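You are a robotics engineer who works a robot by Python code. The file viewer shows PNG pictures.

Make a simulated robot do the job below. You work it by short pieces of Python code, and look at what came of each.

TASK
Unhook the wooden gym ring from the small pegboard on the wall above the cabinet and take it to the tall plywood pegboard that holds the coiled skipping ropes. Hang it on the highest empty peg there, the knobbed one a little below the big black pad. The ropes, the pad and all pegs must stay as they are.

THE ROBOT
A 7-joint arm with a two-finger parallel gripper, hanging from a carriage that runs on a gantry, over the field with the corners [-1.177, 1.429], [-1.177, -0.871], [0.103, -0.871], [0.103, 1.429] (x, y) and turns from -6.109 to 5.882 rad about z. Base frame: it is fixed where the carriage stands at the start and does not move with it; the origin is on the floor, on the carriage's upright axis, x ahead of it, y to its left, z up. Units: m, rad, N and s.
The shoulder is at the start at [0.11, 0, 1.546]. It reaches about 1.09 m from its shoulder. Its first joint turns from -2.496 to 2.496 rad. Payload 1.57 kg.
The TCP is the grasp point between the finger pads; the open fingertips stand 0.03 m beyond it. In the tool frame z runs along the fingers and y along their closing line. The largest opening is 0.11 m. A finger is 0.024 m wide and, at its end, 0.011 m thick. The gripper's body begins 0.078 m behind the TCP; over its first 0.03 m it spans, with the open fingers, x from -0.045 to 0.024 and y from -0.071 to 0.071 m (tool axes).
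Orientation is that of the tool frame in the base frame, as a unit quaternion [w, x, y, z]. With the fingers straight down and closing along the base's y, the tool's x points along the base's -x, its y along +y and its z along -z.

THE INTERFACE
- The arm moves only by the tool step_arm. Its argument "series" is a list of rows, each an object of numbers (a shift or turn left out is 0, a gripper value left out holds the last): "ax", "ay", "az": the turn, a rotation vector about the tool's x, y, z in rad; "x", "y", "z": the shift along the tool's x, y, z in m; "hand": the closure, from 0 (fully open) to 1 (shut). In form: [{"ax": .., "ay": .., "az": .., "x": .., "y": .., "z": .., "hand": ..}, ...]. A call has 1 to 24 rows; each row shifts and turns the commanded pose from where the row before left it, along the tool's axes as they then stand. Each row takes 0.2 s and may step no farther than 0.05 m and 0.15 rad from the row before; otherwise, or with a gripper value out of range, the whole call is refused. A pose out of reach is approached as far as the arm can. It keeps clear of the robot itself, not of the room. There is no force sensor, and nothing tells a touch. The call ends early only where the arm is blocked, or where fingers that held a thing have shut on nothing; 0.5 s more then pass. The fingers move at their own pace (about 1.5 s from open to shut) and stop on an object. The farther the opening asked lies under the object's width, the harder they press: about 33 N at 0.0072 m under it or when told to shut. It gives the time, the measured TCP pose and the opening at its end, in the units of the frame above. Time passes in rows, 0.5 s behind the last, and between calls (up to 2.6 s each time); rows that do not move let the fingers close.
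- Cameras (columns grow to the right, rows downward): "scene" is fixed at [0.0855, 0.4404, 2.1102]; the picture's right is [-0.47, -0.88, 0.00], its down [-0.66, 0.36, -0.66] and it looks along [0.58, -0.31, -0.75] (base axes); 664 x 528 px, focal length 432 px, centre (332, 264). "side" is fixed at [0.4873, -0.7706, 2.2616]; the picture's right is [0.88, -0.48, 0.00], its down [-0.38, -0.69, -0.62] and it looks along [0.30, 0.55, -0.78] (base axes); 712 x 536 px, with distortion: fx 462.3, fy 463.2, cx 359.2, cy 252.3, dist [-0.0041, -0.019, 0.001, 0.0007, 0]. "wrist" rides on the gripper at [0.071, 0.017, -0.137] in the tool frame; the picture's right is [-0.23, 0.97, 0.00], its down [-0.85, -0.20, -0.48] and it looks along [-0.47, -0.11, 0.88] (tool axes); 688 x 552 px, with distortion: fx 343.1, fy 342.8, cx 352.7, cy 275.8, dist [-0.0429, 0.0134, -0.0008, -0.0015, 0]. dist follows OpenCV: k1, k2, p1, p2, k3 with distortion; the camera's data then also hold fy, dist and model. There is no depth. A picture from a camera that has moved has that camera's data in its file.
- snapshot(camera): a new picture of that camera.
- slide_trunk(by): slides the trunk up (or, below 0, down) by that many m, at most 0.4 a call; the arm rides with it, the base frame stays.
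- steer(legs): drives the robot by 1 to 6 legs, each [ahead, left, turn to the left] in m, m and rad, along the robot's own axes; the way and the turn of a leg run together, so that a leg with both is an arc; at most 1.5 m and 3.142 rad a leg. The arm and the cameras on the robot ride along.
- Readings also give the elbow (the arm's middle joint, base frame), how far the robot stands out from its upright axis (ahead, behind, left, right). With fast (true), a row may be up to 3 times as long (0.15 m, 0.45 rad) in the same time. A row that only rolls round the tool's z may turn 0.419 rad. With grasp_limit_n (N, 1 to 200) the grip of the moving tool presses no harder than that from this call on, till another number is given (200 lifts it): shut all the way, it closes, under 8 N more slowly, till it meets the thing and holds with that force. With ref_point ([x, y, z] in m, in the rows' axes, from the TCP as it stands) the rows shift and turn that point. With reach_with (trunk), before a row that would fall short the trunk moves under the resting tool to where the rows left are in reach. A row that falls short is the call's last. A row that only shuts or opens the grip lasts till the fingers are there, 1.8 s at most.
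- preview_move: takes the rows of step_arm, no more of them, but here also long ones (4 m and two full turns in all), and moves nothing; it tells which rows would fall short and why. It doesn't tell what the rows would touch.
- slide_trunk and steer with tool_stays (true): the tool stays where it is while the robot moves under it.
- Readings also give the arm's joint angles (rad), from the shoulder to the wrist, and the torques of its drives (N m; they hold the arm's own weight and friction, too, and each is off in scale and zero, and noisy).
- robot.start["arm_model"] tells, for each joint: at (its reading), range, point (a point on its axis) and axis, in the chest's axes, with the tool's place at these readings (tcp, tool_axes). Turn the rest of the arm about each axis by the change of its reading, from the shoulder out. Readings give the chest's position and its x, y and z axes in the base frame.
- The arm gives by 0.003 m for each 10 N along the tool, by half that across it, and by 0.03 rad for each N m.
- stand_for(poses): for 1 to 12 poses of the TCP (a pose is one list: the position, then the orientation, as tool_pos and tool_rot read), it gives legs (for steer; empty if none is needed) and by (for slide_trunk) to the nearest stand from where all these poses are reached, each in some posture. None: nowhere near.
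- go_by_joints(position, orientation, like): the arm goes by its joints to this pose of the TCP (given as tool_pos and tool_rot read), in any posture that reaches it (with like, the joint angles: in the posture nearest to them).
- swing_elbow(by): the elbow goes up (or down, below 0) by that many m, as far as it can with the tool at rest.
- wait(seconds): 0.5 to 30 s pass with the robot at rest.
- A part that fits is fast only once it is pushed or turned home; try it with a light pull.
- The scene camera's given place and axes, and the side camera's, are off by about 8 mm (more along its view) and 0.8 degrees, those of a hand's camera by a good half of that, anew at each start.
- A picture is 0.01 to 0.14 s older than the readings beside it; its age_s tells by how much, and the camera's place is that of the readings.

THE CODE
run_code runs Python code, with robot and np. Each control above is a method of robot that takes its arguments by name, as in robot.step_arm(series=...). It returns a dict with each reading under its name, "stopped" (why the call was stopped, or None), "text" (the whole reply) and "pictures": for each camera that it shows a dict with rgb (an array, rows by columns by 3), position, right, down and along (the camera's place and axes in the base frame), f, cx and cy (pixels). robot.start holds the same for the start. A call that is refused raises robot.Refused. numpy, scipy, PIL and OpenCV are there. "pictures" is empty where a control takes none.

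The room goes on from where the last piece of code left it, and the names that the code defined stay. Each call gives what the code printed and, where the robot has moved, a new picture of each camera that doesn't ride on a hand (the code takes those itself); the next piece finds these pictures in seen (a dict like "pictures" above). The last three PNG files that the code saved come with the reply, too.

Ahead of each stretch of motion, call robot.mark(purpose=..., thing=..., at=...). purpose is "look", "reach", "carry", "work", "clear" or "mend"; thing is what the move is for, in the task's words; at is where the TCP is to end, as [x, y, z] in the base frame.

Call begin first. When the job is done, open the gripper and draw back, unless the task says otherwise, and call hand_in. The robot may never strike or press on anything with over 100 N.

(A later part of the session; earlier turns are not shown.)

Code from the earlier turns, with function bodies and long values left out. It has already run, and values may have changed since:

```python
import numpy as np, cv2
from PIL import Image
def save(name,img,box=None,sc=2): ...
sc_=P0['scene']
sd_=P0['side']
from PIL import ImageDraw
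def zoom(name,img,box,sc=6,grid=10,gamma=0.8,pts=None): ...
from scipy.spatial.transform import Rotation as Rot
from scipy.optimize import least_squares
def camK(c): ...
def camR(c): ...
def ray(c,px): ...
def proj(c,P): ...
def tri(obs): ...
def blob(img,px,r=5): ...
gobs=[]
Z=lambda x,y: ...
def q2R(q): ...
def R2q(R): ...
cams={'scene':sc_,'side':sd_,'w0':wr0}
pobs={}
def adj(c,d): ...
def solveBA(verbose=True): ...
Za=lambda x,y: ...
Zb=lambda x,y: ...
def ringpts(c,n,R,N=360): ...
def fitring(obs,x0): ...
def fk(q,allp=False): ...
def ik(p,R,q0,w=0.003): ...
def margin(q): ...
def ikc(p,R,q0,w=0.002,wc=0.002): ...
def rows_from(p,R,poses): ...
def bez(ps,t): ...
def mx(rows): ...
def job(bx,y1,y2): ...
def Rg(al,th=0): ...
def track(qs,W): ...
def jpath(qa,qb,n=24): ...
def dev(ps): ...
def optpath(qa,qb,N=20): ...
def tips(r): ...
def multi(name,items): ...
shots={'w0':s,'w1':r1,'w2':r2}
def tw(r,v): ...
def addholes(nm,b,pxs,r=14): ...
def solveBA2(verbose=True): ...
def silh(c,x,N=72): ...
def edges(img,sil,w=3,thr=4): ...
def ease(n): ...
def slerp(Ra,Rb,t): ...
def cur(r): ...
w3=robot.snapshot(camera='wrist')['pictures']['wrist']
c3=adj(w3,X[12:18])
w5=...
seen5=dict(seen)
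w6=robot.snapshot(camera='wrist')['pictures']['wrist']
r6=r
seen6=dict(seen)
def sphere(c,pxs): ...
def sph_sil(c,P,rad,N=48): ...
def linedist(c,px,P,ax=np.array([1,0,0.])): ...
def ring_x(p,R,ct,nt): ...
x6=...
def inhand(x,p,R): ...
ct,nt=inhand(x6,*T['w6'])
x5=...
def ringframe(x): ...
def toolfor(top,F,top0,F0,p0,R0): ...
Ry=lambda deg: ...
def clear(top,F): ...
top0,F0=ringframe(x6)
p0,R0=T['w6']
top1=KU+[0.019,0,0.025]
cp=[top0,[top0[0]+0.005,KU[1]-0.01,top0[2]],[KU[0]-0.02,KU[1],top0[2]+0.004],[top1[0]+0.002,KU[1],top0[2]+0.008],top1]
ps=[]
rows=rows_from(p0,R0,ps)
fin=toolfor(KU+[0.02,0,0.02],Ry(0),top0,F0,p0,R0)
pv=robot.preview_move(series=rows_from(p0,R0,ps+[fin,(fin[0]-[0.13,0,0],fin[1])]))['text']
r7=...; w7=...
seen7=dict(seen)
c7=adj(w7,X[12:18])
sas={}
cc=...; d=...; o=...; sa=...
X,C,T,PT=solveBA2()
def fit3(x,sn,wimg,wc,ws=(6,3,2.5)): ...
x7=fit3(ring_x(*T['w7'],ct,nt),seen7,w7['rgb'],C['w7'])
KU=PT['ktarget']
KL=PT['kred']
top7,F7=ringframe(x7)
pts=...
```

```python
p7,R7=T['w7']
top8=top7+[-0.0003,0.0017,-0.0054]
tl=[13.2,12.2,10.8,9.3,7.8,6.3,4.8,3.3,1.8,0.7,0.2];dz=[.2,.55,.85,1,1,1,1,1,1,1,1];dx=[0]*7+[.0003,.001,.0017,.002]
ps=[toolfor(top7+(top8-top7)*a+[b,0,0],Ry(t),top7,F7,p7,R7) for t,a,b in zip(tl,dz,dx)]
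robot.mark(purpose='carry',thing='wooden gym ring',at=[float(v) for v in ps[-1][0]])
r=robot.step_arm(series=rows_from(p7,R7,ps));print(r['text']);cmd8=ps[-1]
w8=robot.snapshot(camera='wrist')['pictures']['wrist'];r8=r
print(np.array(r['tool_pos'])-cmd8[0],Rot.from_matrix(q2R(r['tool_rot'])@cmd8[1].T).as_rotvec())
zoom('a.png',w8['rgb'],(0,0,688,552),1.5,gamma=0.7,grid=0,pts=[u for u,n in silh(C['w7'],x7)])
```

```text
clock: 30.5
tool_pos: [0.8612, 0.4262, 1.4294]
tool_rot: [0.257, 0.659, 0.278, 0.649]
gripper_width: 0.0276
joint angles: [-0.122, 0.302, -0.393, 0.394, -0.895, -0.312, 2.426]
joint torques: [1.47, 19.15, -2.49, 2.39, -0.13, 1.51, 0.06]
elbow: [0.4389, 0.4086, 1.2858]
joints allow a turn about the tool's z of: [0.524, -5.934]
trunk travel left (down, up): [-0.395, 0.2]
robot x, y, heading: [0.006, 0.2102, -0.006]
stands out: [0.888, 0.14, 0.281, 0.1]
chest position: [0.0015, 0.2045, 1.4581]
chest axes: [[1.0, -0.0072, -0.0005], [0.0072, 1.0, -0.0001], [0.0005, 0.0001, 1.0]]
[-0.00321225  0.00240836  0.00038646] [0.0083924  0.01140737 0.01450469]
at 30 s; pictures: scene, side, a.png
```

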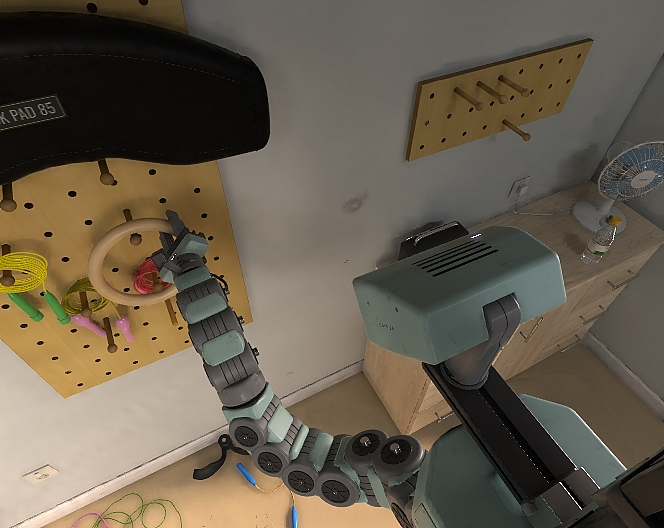

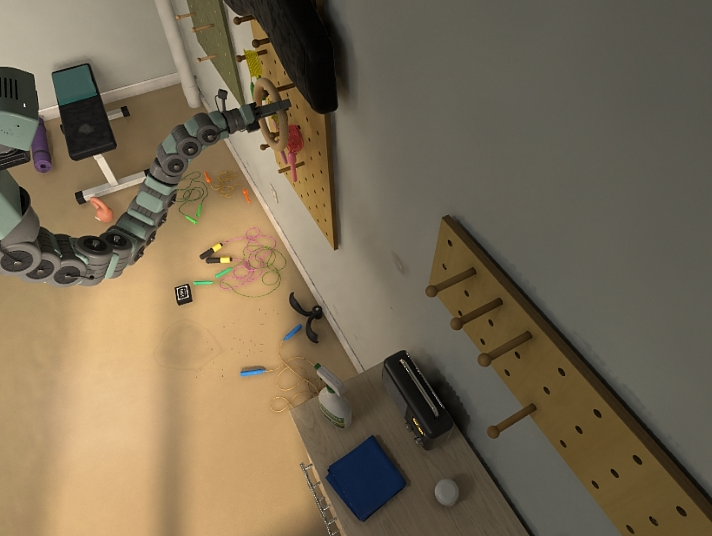

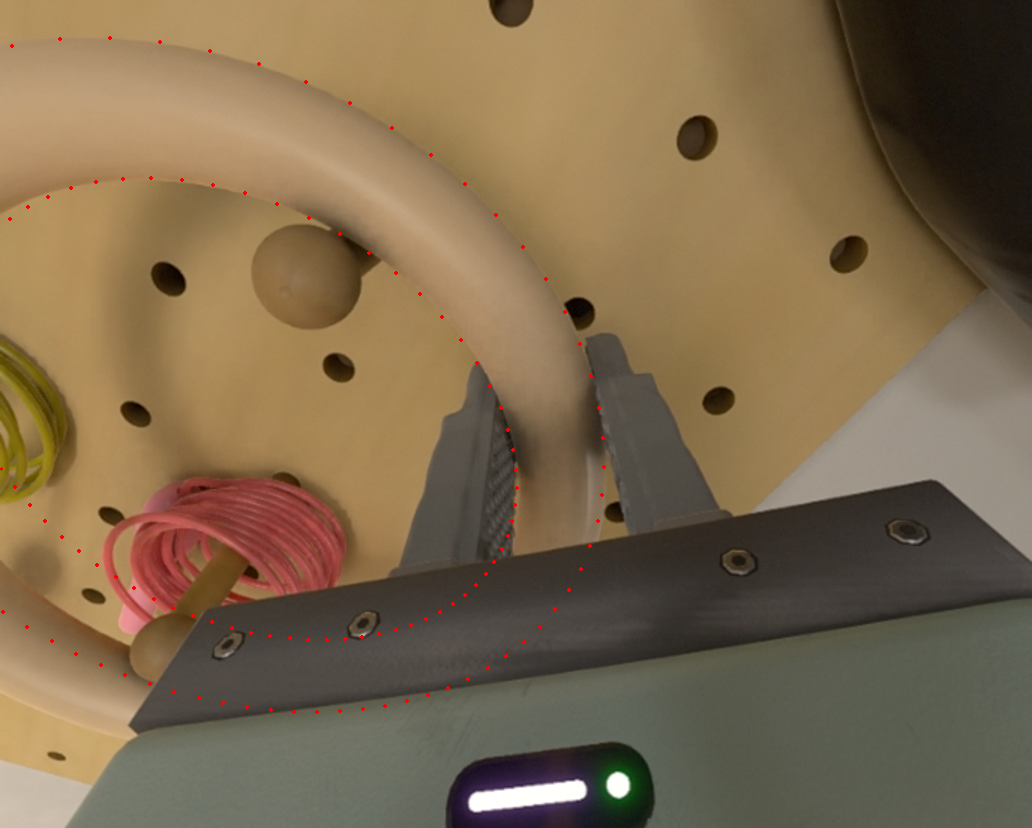

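```python
seen8=dict(seen)
cams['w8']=w8;shots['w8']=r8
addholes('w8',1,[(697,138),(849,254),(719,401),(168,279),(339,367),(135,414)],20)
addholes('w8',1,[(94,596),(57,756)],11)
X,C,T,PT=solveBA2(False);KU=PT['ktarget'];KL=PT['kred'];print(KU,KL,T['w8'][0])
f15=lambda L:[(x/1.5-.5,y/1.5-.5) for x,y in L]
man=f15([(12,42),(110,37),(260,63),(430,155),(545,280),(10,209),(150,177),(275,203),(420,290),(5,566),(60,612),(125,645),(5,688),(70,718),(125,737),(600,480)])
def fitfix(obs,x0):
    rays=[ray(c,p) for c,ps in obs for p in ps];O=np.array([r[0] for r in rays]);Dd=np.array([r[1] for r in rays])
    def f(x):
        P=ringpts(x[:3],np.array([1,x[3],x[4]]),0.1035,1440)
        return np.linalg.norm(np.cross(P[None]-O[:,None],Dd[:,None]),axis=2).min(1)-0.0139
    so=least_squares(f,x0[:5],x_scale=[.01,.01,.01,.1,.1],loss='soft_l1',f_scale=0.0005);return np.r_[so.x,0.1035,0.0139]
x8=fitfix([(C['w8'],man)],ring_x(*T['w8'],ct,nt));print(x8)
x8=fit3(x8,seen8,w8['rgb'],C['w8'])
top8m,F8=ringframe(x8);print(top8m-KU,np.degrees(Rot.from_matrix(F8).as_rotvec()),clear(top8m,F8),top8m-0.2075*F8[:,2]-KL,inhand(x8,*T['w8']))
pts=[u for u,n in silh(C['w8'],x8)]+[u for k in('ktarget','kred') for u,n in sph_sil(C['w8'],PT[k],0.0116,24)]
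zoom('a.png',w8['rgb'],(0,0,440,520),2.5,pts=pts,gamma=0.7,grid=0)
zoom('b.png',seen8['scene']['rgb'],(75,195,215,330),7,pts=[u for u,n in silh(C['scene'],x8,36)],grid=0)
zoom('c.png',seen8['side']['rgb'],(235,65,320,190),8,pts=[u for u,n in silh(C['side'],x8,24)],grid=0)
```

```text
[1.01 7.99] [-0.17 -0.33]
[0.01 8.  ] [-0.44 -0.14]
[0.01 6.99] [-0.61 -0.49]
[3.01 5.99] [-0.07 -0.32]
[2.01 5.99] [-0.45  0.11]
[3.01 4.99] [ 0.57 -0.2 ]
[3.01 2.99] [-0.6  -0.27]
[3. 0.] [-0.56 -0.16]
[0.84282034 0.49865726 1.43891166] [0.84360933 0.4989522  1.27869494] [0.8617008  0.42556072 1.42948352]
[ 0.85104639  0.50080737  1.35626663  0.05667795 -0.1320138   0.1035      0.0139    ]
[ 0.8497  0.4998  1.3564  0.0488 -0.12    0.1036  0.014 ] 0.00024851476889957425
[0.01925878 0.00176832 0.02073069] [-0.16652943  6.83239887  2.78913239] [ 0.002536   -0.00028499  0.00052097  0.00532097] [-0.00619108  0.00027051 -0.02507842] (array([-0.00020569, -0.10454773, -0.00849009]), array([-0.04841168, -0.0846279 ,  0.99523587]))
at 30 s; pictures: a.png, b.png, c.png
```

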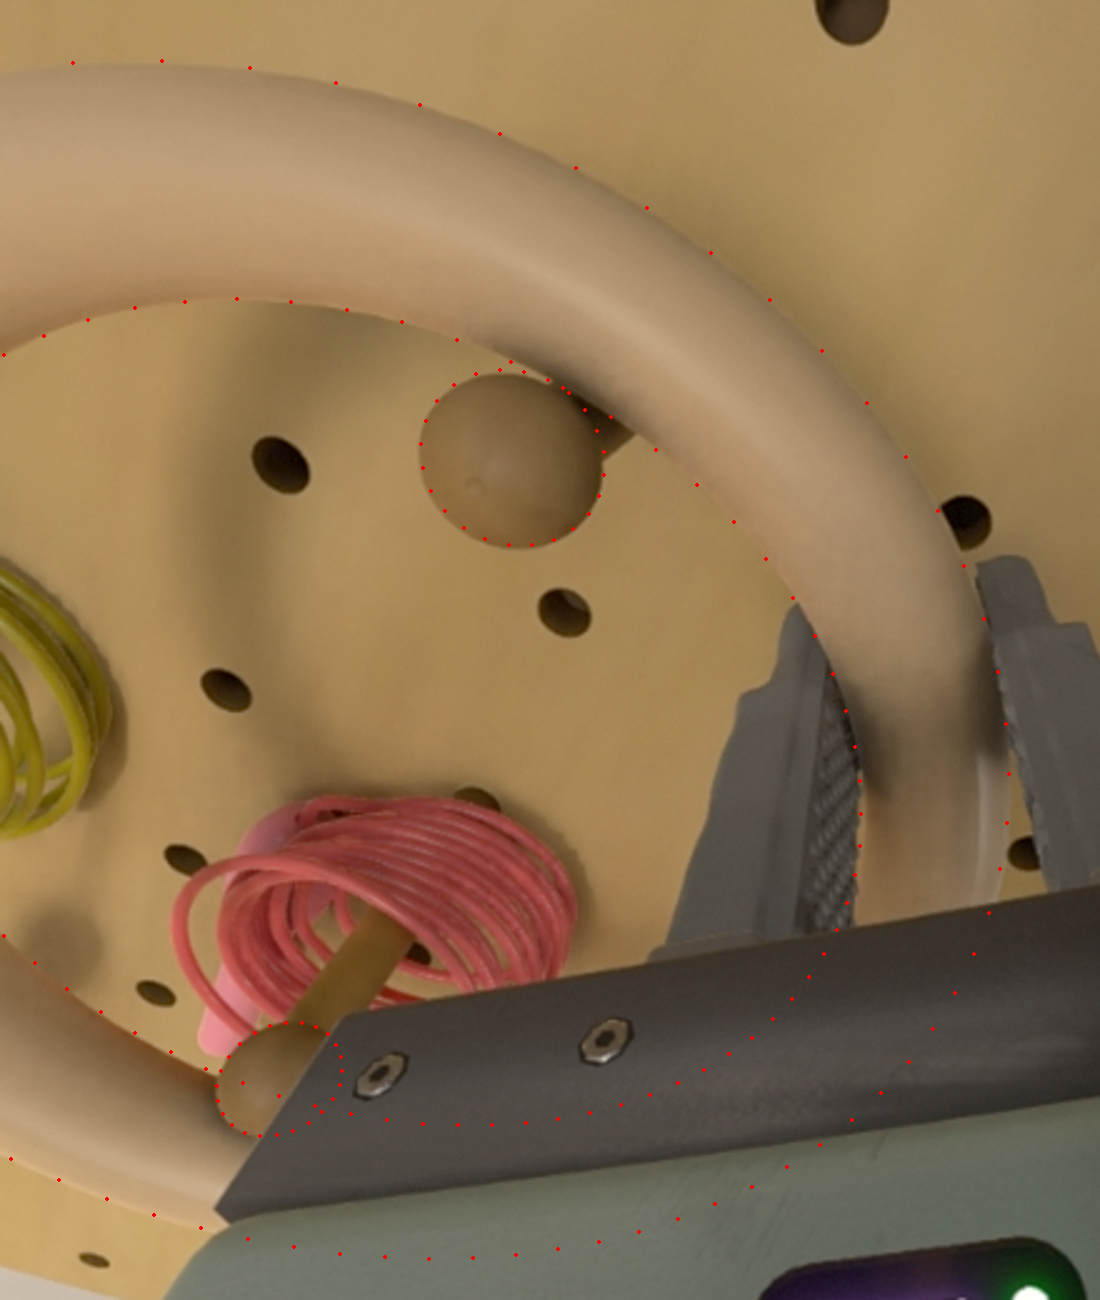

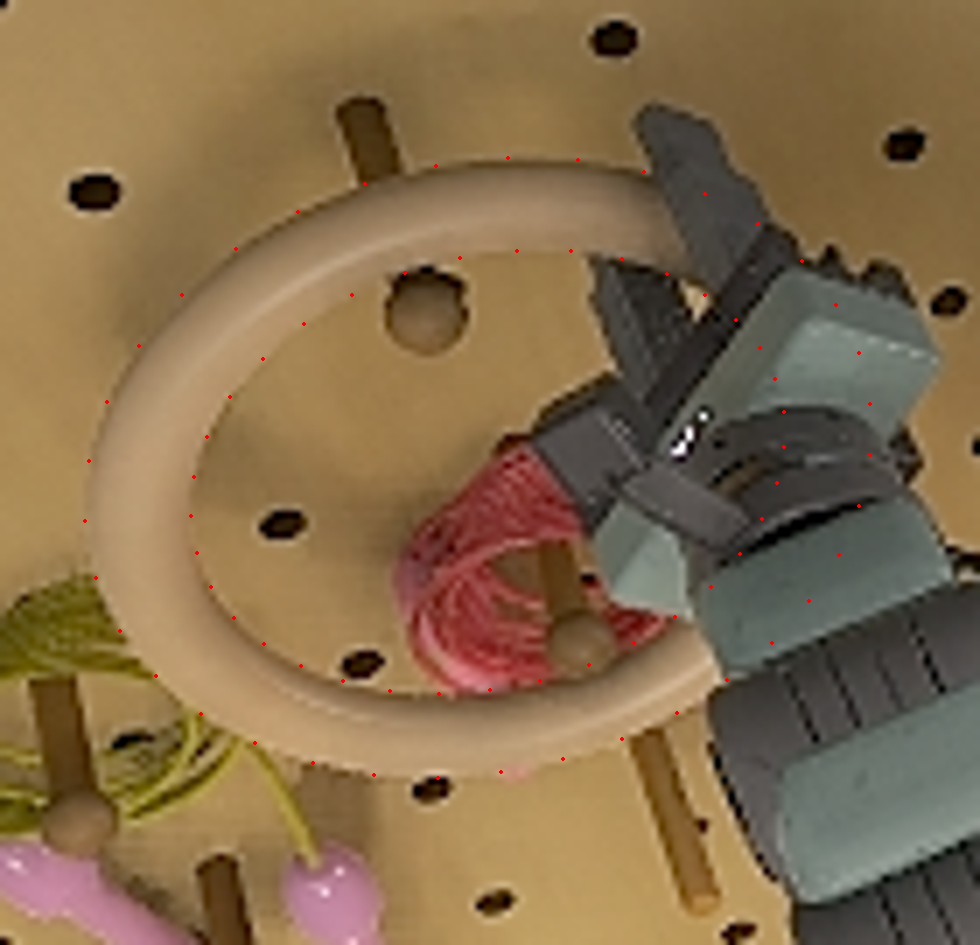

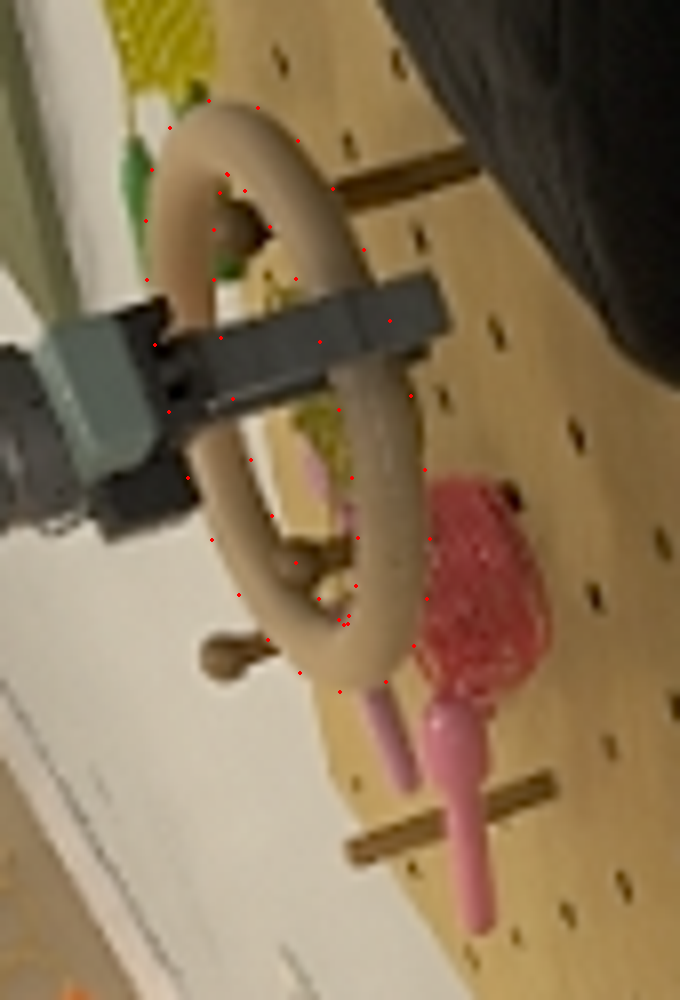

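```python
p8,R8=T['w8']
Fg=Rot.from_rotvec([0,0,np.radians(0.8)]).as_matrix()@Ry(6.0)
tg=top8m+[-0.005,-0.001,0]
ps=[toolfor(top8m+(tg-top8m)*t,slerp(F8,Fg,t),top8m,F8,p8,R8) for t in ease(3)]
robot.mark(purpose='carry',thing='wooden gym ring',at=[float(v) for v in ps[-1][0]])
r=robot.step_arm(series=rows_from(p8,R8,ps));print(r['text']);cmd9=ps[-1]
w9=robot.snapshot(camera='wrist')['pictures']['wrist'];r9=r
print(np.array(r['tool_pos'])-cmd9[0],Rot.from_matrix(q2R(r['tool_rot'])@cmd9[1].T).as_rotvec())
def snaps(): return {k:robot.snapshot(camera=k)['pictures'][k] for k in('scene','side')}
def autoholes(nm,ijs):
    c=adj(cams[nm],X[12:18])
    for i,j in ijs:
        P=X[21:24]+X[25]*np.array([0,i,j]);u=proj(c,P)[0];rad=int(0.0075*343/((P-c['position'])@c['along'])*1.3+5)
        q=blob(cams[nm]['rgb'],u,rad)
        if q is not None and np.linalg.norm(q-u)<5: gobs.append((nm,1,i,j,q));print((i,j),(q-u).round(1),end=' ')
    print()
def report(x,n):
    t,F=ringframe(x);KU=PT['ktarget'];KL=PT['kred']
    print('top',(t-KU).round(4),'rot',np.degrees(Rot.from_matrix(F).as_rotvec()).round(2),'bottom',(t-0.2075*F[:,2]-KL).round(4),inhand(x,*T[n]));return t,F
seen9=snaps();cams['w9']=w9;shots['w9']=r9
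autoholes('w9',[(1,8),(0,8),(0,7),(3,6),(2,6),(3,5)])
X,C,T,PT=solveBA2(False)
x9=fit3(ring_x(*T['w9'],*inhand(x8,*T['w8'])),seen9,w9['rgb'],C['w9'],(8,5,3,2.5));top9,F9=report(x9,'w9')
pts=[u for u,n in silh(C['w9'],x9)]+[u for k in('ktarget','kred') for u,n in sph_sil(C['w9'],PT[k],0.0116,24)]
zoom('a.png',w9['rgb'],(0,0,440,520),2.5,pts=pts,gamma=0.7,grid=0)
```

```text
clock: 31.6
tool_pos: [0.8556, 0.4248, 1.429]
tool_rot: [0.277, 0.657, 0.26, 0.652]
gripper_width: 0.0272
joint angles: [-0.176, 0.298, -0.367, 0.398, -0.965, -0.305, 2.496]
joint torques: [0.8, 19.12, -2.92, 4.31, -0.17, 1.8, 0.04]
elbow: [0.4355, 0.4175, 1.2717]
joints allow a turn about the tool's z of: [0.524, -5.934]
trunk travel left (down, up): [-0.395, 0.2]
robot x, y, heading: [0.006, 0.2102, -0.006]
stands out: [0.882, 0.14, 0.288, 0.1]
chest position: [0.0019, 0.2047, 1.4581]
chest axes: [[1.0, -0.0073, 0.0], [0.0073, 1.0, 0.0], [0.0, 0.0, 1.0]]
[ 0.00106262  0.00017473 -0.00042814] [-0.00366901 -0.01329421 -0.01214113]
(1, 8) [-1.8 -1.1] (0, 8) [-1.4 -1.4] (0, 7) [-1.4 -1.1] (3, 6) [-0.8 -1. ] (2, 6) [-1. -1.] (3, 5) [-0.2 -1. ] 
[ 0.8484  0.4993  1.3563  0.0001 -0.1048  0.104   0.0138] 0.00018433221934448588
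top [0.0163 0.0005 0.0208] rot [-0.    5.98  0.  ] bottom [-0.0061  0.0001 -0.0254] (array([ 0.00088213, -0.1046014 , -0.00868445]), array([-0.05834658, -0.09215637,  0.99403364]))
at 32 s; pictures: scene, side, a.png
```

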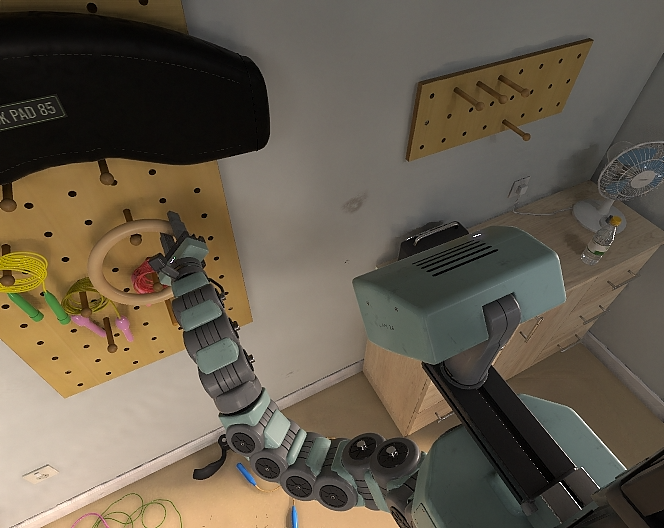

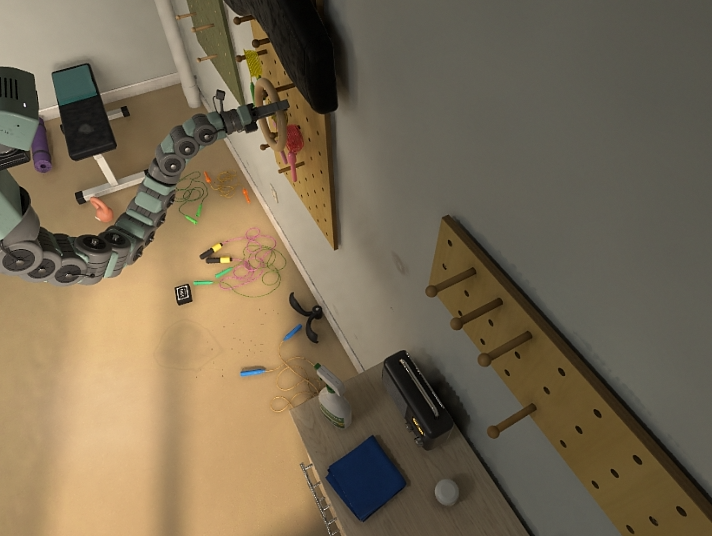

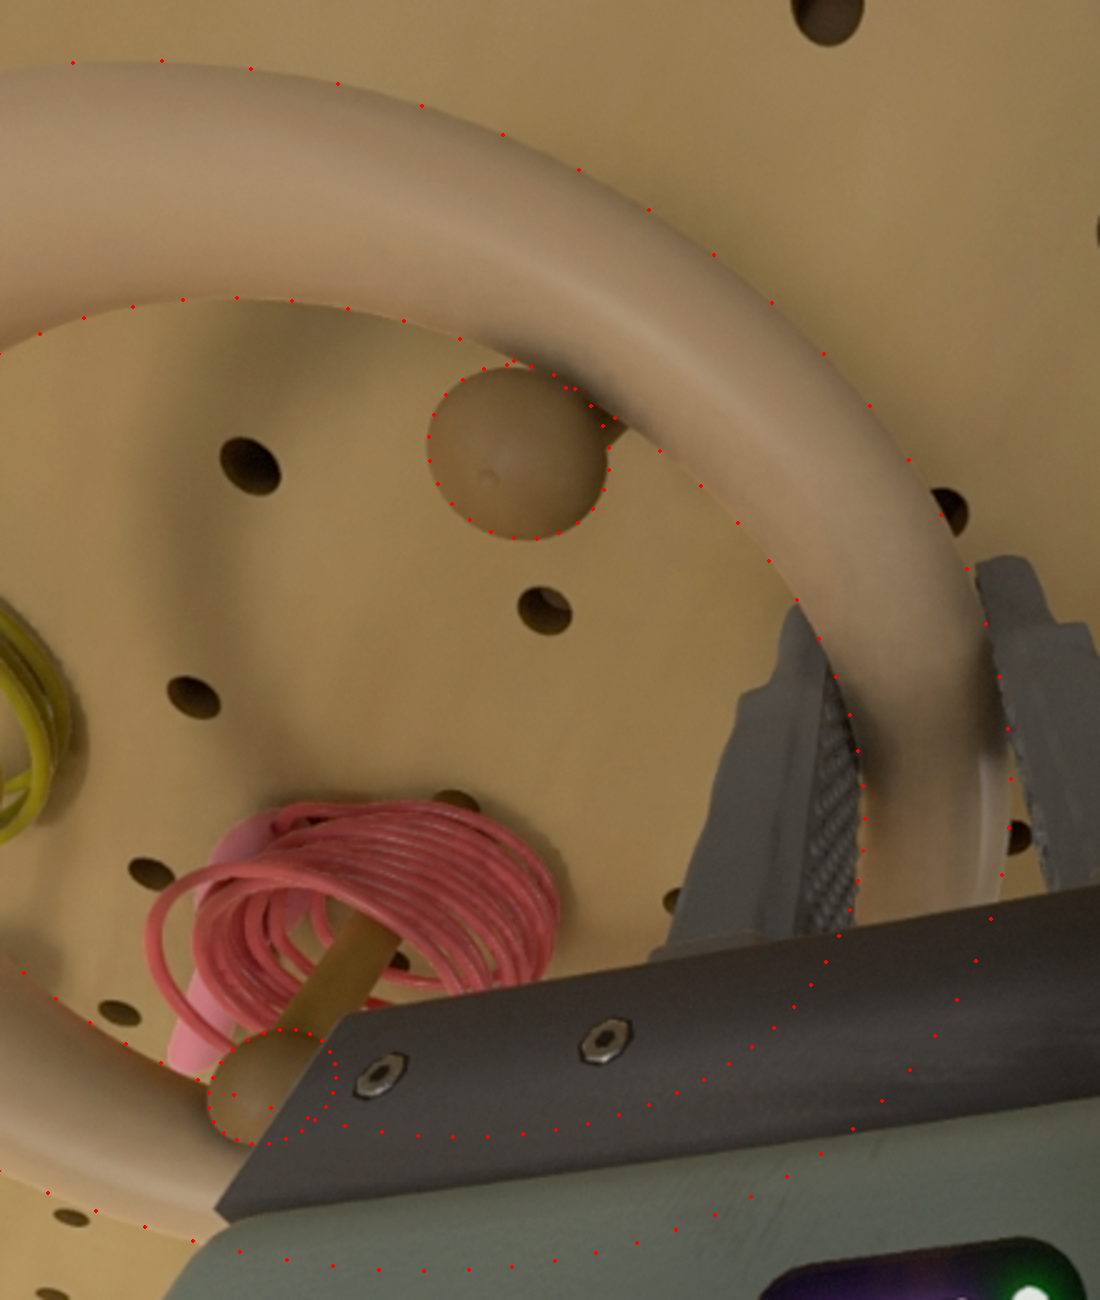

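```python
p9,R9=T['w9']
tl=[5.5,4.6,3.6,2.6,1.6,0.8,0.4];dx=[-.0003,-.0008,-.001,-.0008,-.0002,.0006,.001]
ps=[toolfor(top9+[b,0,-0.0002],Ry(t),top9,F9,p9,R9) for t,b in zip(tl,dx)]
robot.mark(purpose='carry',thing='wooden gym ring',at=[float(v) for v in ps[-1][0]])
r=robot.step_arm(series=rows_from(p9,R9,ps));print(r['text']);cmd10=ps[-1]
w10=robot.snapshot(camera='wrist')['pictures']['wrist'];r10=r
print(np.array(r['tool_pos'])-cmd10[0],Rot.from_matrix(q2R(r['tool_rot'])@cmd10[1].T).as_rotvec())
seen10=snaps();cams['w10']=w10;shots['w10']=r10
autoholes('w10',[(1,8),(0,8),(0,7),(3,6),(2,6),(3,5)])
X,C,T,PT=solveBA2(False)
x10=fit3(ring_x(*T['w10'],*inhand(x9,*T['w9'])),seen10,w10['rgb'],C['w10'],(8,5,3,2.5));top10,F10=report(x10,'w10')
pts=[u for u,n in silh(C['w10'],x10)]+[u for k in('ktarget','kred') for u,n in sph_sil(C['w10'],PT[k],0.0116,24)]
zoom('a.png',w10['rgb'],(0,0,440,552),2.3,pts=pts,gamma=0.7,grid=0)
zoom('b.png',seen10['scene']['rgb'],(75,195,215,330),7,pts=[u for u,n in silh(C['scene'],x10,36)],grid=0)
zoom('c.png',seen10['side']['rgb'],(235,65,320,190),8,pts=[u for u,n in silh(C['side'],x10,24)],grid=0)
```

```text
clock: 33.0
tool_pos: [0.8591, 0.4246, 1.4289]
tool_rot: [0.286, 0.624, 0.246, 0.684]
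gripper_width: 0.0272
joint angles: [-0.176, 0.283, -0.347, 0.391, -0.972, -0.255, 2.555]
joint torques: [1.62, 15.99, -2.62, 2.12, -0.24, -0.14, -0.09]
elbow: [0.4297, 0.4069, 1.2541]
joints allow a turn about the tool's z of: [0.349, -6.109]
trunk travel left (down, up): [-0.395, 0.2]
robot x, y, heading: [0.006, 0.2102, -0.006]
stands out: [0.887, 0.14, 0.285, 0.1]
chest position: [0.0018, 0.2047, 1.4581]
chest axes: [[1.0, -0.0072, 0.0], [0.0072, 1.0, 0.0001], [0.0, -0.0001, 1.0]]
[-0.00000669  0.00059309  0.00031663] [ 0.00382411 -0.00063104  0.00484216]
(1, 8) [1.2 1.4] (0, 8) [1.2 1.1] (3, 6) [1.3 1. ] (2, 6) [1.2 1. ] (3, 5) [1.8 0.7] 
[ 0.8577  0.4996  1.3558  0.0108 -0.0113  0.1037  0.0138] 0.0002913030874628405
top [0.0159 0.0009 0.0209] rot [-0.    0.65  0.62] bottom [ 0.0128  0.0006 -0.0263] (array([-0.00036415, -0.1038639 , -0.01030341]), array([-0.0576653 , -0.09898877,  0.9934163 ]))
at 33 s; pictures: scene, side, a.png, b.png, c.png
```

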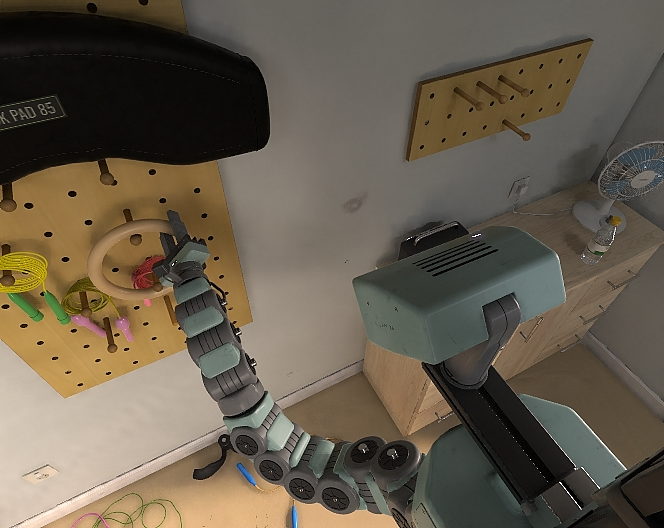

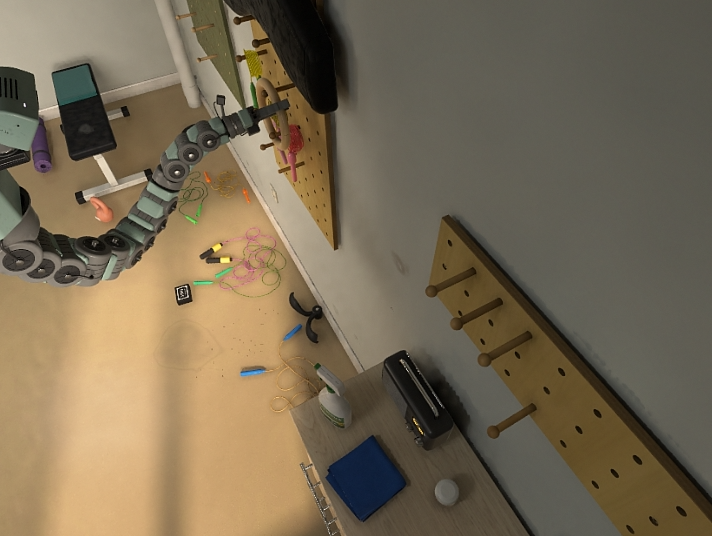

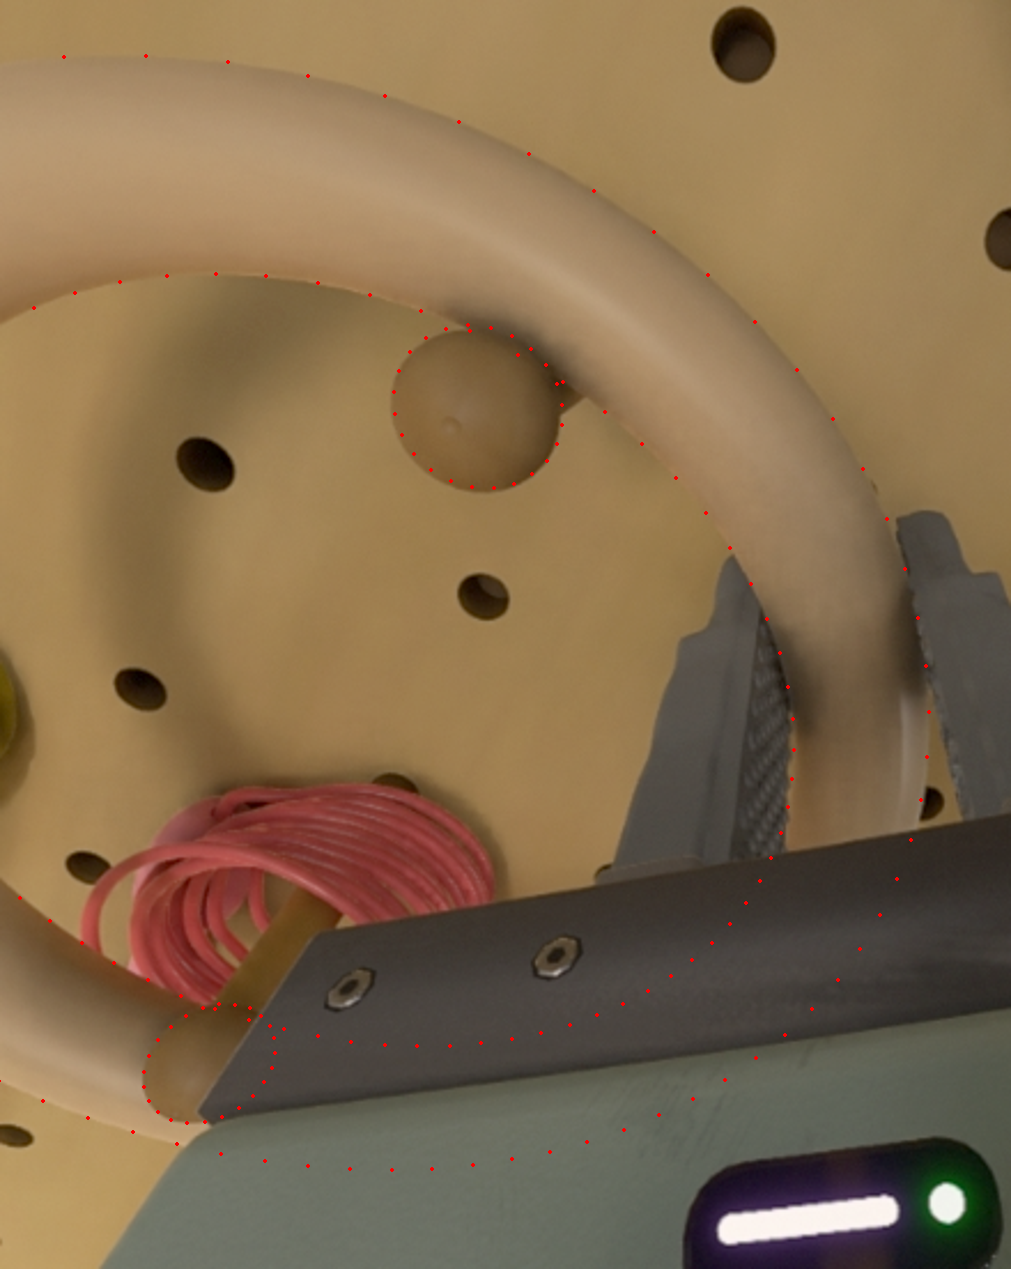

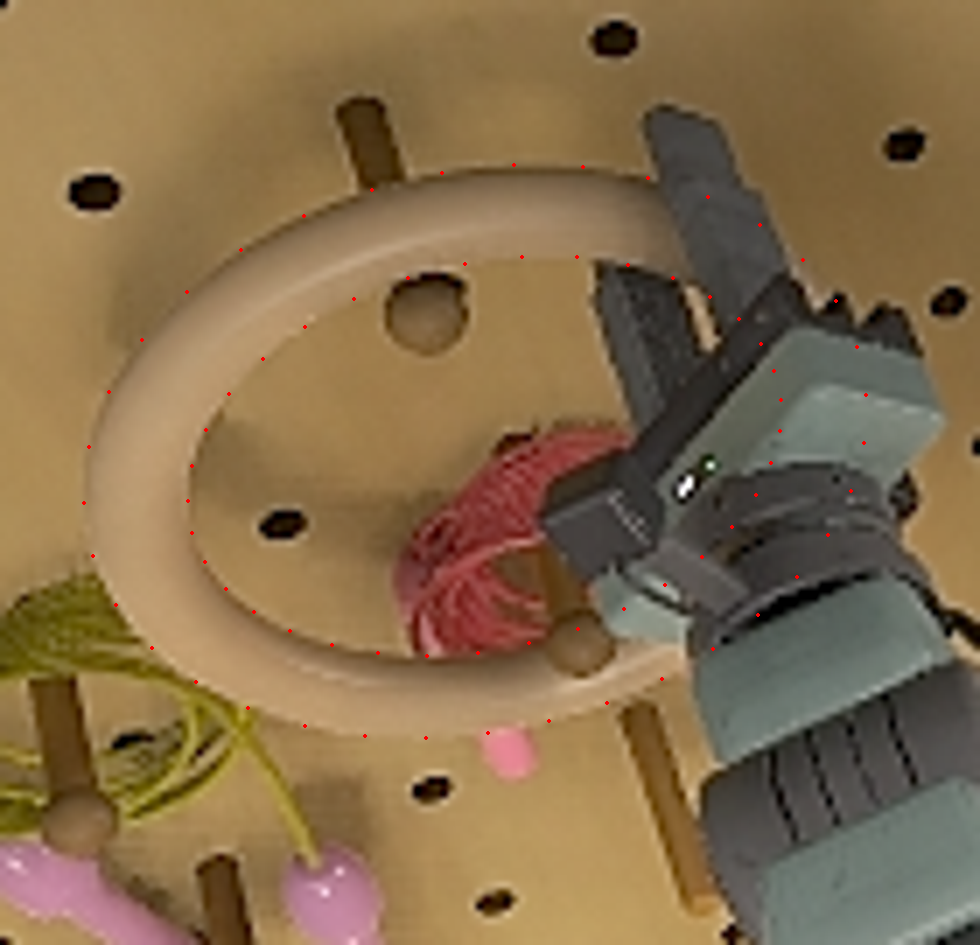

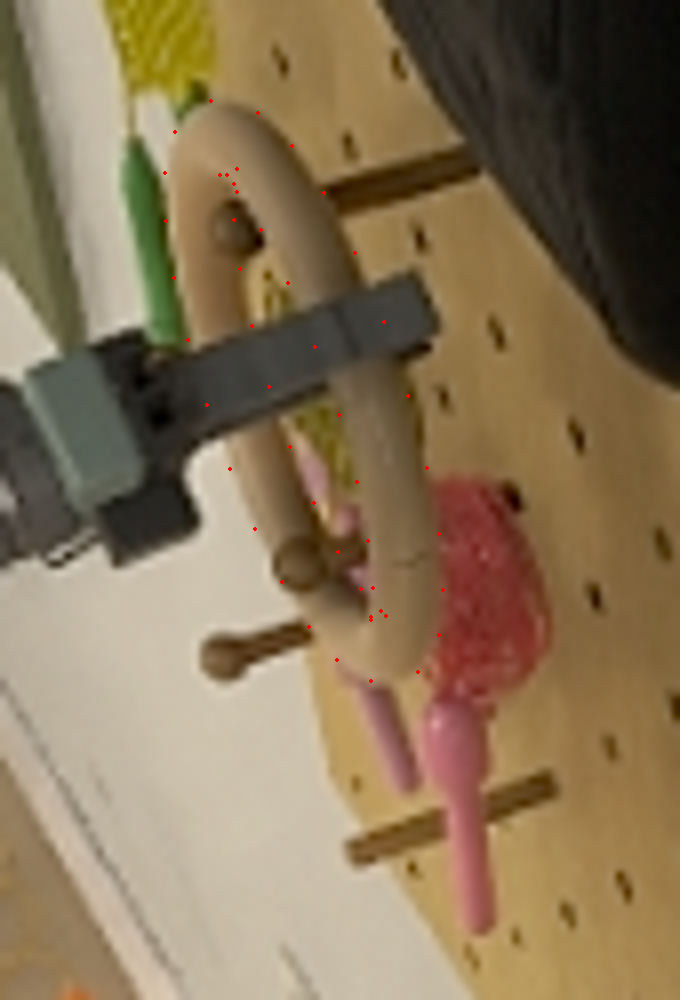

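```python
lp=[(110+x/10-.5,195+y/10-.5) for x,y in[(420,768),(330,795),(260,845),(237,900),(270,960),(340,992),(430,998),(540,970),(620,905)]]
its=[]
im=Image.fromarray(w6['rgb']).crop((40,150,190,270)).resize((1050,840),Image.BICUBIC);d_=ImageDraw.Draw(im)
for xx,col in((0.88,(0,0,255)),(0.888,(0,255,0))):
    P=[o+d*(xx-o[0])/d[0] for o,d in (ray(C['scene'],p) for p in lp)]
    for u in proj(C['w6'],P):
        a,b=(u[0]-40+.5)*7,(u[1]-150+.5)*7;d_.ellipse([a-3,b-3,a+3,b+3],fill=col)
im.save('a.png')
```

```text
at 33 s; pictures: a.png
```

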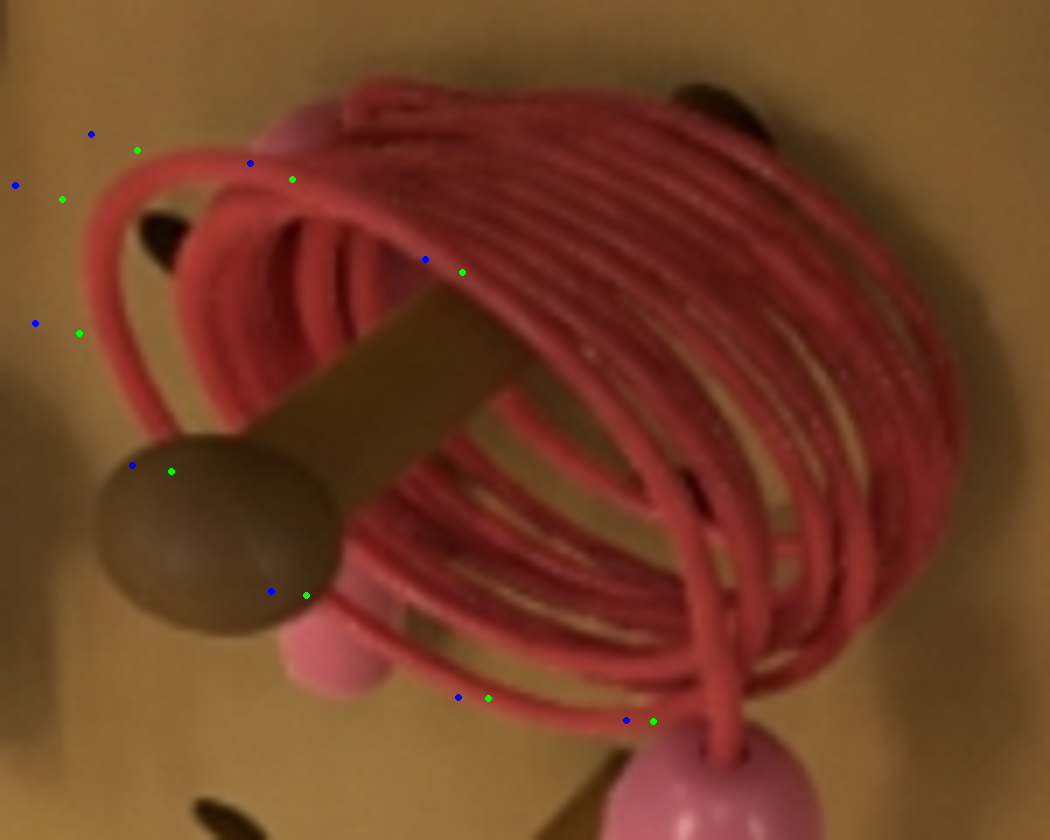

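```python
p10,R10=T['w10']
ps=[toolfor(top10+d,slerp(F10,Ry(0.1),t),top10,F10,p10,R10) for d,t in(([.001,0,.001],.2),([.004,-.0003,.0015],.6),([.0068,-.0006,.001],.9),([.007,-.0007,0],1))]
pf,Rf=ps[-1]
pb=pf+[-0.14,0,-0.005]
back=[(pf+(pb-pf)*t,Rf,0.45*(1-np.clip((t-0.35)/0.65,0,1))) for t in ease(8)]
pv=robot.preview_move(series=rows_from(p10,R10,ps+back))['text'];print(pv)
if pv.startswith('every'):
    robot.mark(purpose='carry',thing='wooden gym ring',at=[float(v) for v in pf])
    r=robot.step_arm(series=rows_from(p10,R10,ps));print(r['stopped'],np.array(r['tool_pos'])-pf,r['gripper_width'])
    if r['stopped'] is None and np.linalg.norm(np.array(r['tool_pos'])-pf)<0.004:
        robot.mark(purpose='clear',thing='wooden gym ring',at=[float(v) for v in pb])
        r=robot.step_arm(series=[{'hand':0.45}]+rows_from(pf,Rf,back));print(r['text'])
w11=robot.snapshot(camera='wrist')['pictures']['wrist'];r11=r
zoom('a.png',w11['rgb'],(0,0,688,552),1.6,gamma=0.7,grid=0)
```

```text
every row is in reach
None [ 0.00011945 -0.00092514  0.00077106] 0.0272
clock: 37.0
tool_pos: [0.7261, 0.4259, 1.4244]
tool_rot: [0.296, 0.621, 0.245, 0.683]
gripper_width: 0.1098
joint angles: [-0.506, 0.201, -0.408, 0.543, -1.059, -0.271, 2.185]
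joint torques: [0.74, 15.17, -1.41, 1.05, 0.23, 1.0, 0.13]
elbow: [0.3086, 0.4642, 1.2384]
joints allow a turn about the tool's z of: [0.873, -6.283]
trunk travel left (down, up): [-0.395, 0.2]
robot x, y, heading: [0.006, 0.2102, -0.006]
stands out: [0.759, 0.14, 0.332, 0.103]
chest position: [0.0019, 0.2051, 1.4586]
chest axes: [[1.0, -0.0073, 0.0], [0.0073, 1.0, 0.0], [0.0, 0.0, 1.0]]
at 37 s; pictures: scene, side, a.png
```

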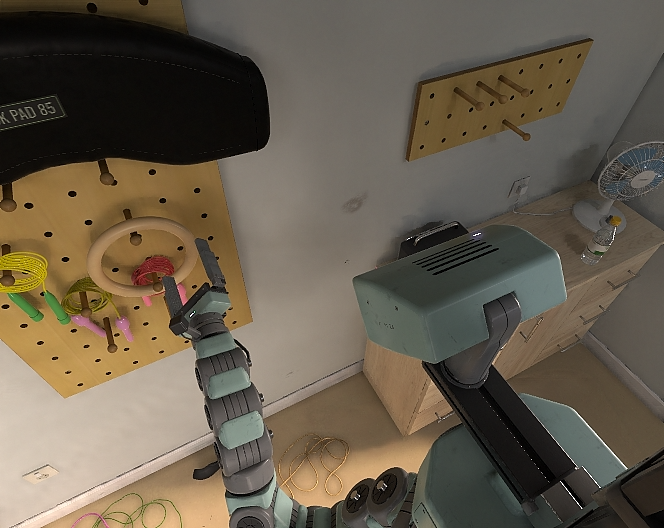

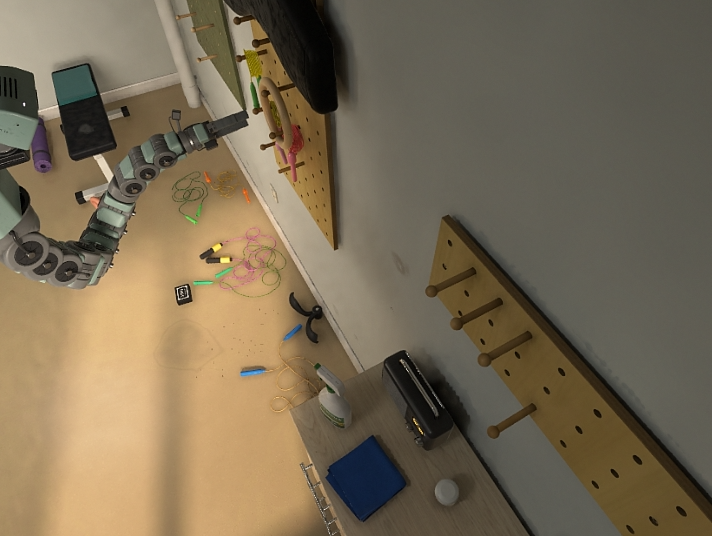

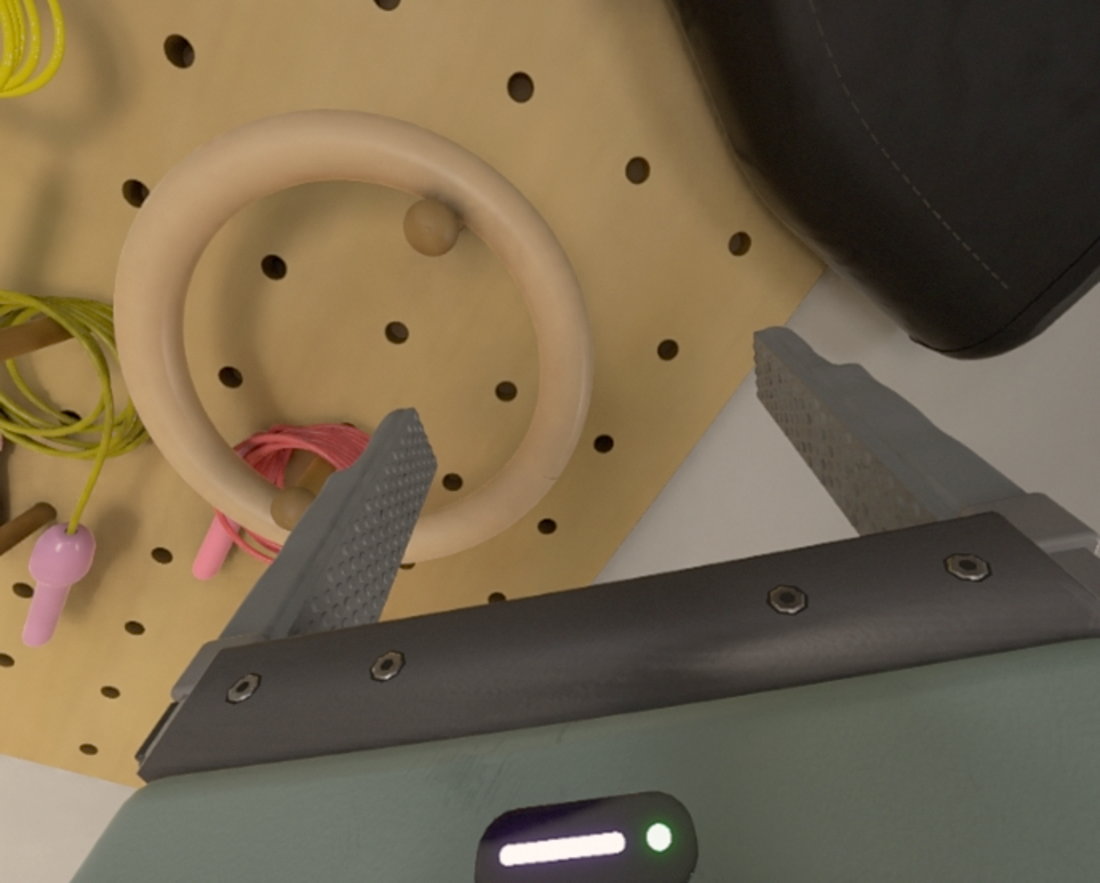

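```python
seen11=dict(seen);cams['w11']=w11;shots['w11']=r11
autoholes('w11',[(1,8),(0,8),(2,8),(0,7),(3,6),(2,6),(3,5),(1,6),(0,6),(4,7)])
X,C,T,PT=solveBA2(False)
x11=x10+[0.007,-0.0007,0,-0.01,0.01,0,0]
x11=fit3(x11,seen11,w11['rgb'],C['w11']);report(x11,'w11')
robot.wait(seconds=2)
sn=snaps();w12=robot.snapshot(camera='wrist')['pictures']['wrist']
x12=fit3(x11,sn,w12['rgb'],C['w11']);report(x12,'w11')
save('a.png',np.hstack([sc_['rgb'][:410,:280],sn['scene']['rgb'][:410,:280]]),sc=2.5)
save('b.png',np.hstack([sd_['rgb'][:,210:600],sn['side']['rgb'][:,210:600]]),sc=1.8)
```

```text
(1, 8) [-1.6 -0.8] (0, 8) [-1.  -1.1] (2, 8) [-1.8 -0.9] (0, 7) [-1.3 -0.5] (3, 6) [-2.2 -0.7] (2, 6) [-1.8 -0.5] (3, 5) [-1.5 -0.4] (1, 6) [-1.6 -0.4] (0, 6) [-1.5 -0.3] (4, 7) [-2.4 -1. ] 
[ 0.867   0.4995  1.3555 -0.0077  0.0006  0.104   0.014 ] 0.00019003619485102353
top [0.024  0.0006 0.0207] rot [-0.   -0.04 -0.44] bottom [ 0.0233  0.0003 -0.0266] (array([-0.00291976, -0.1155033 ,  0.12975166]), array([-0.05774677, -0.09452602,  0.99384614]))
[ 0.8672  0.4997  1.3553 -0.0082  0.001   0.1041  0.014 ] 0.0001887108604413587
top [0.0241 0.0008 0.0205] rot [-0.   -0.06 -0.47] bottom [ 0.0235  0.0004 -0.0268] (array([-0.00298786, -0.11576179,  0.12983441]), array([-0.05787181, -0.09383172,  0.99390465]))
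at 39 s; pictures: scene, side, a.png, b.png
```

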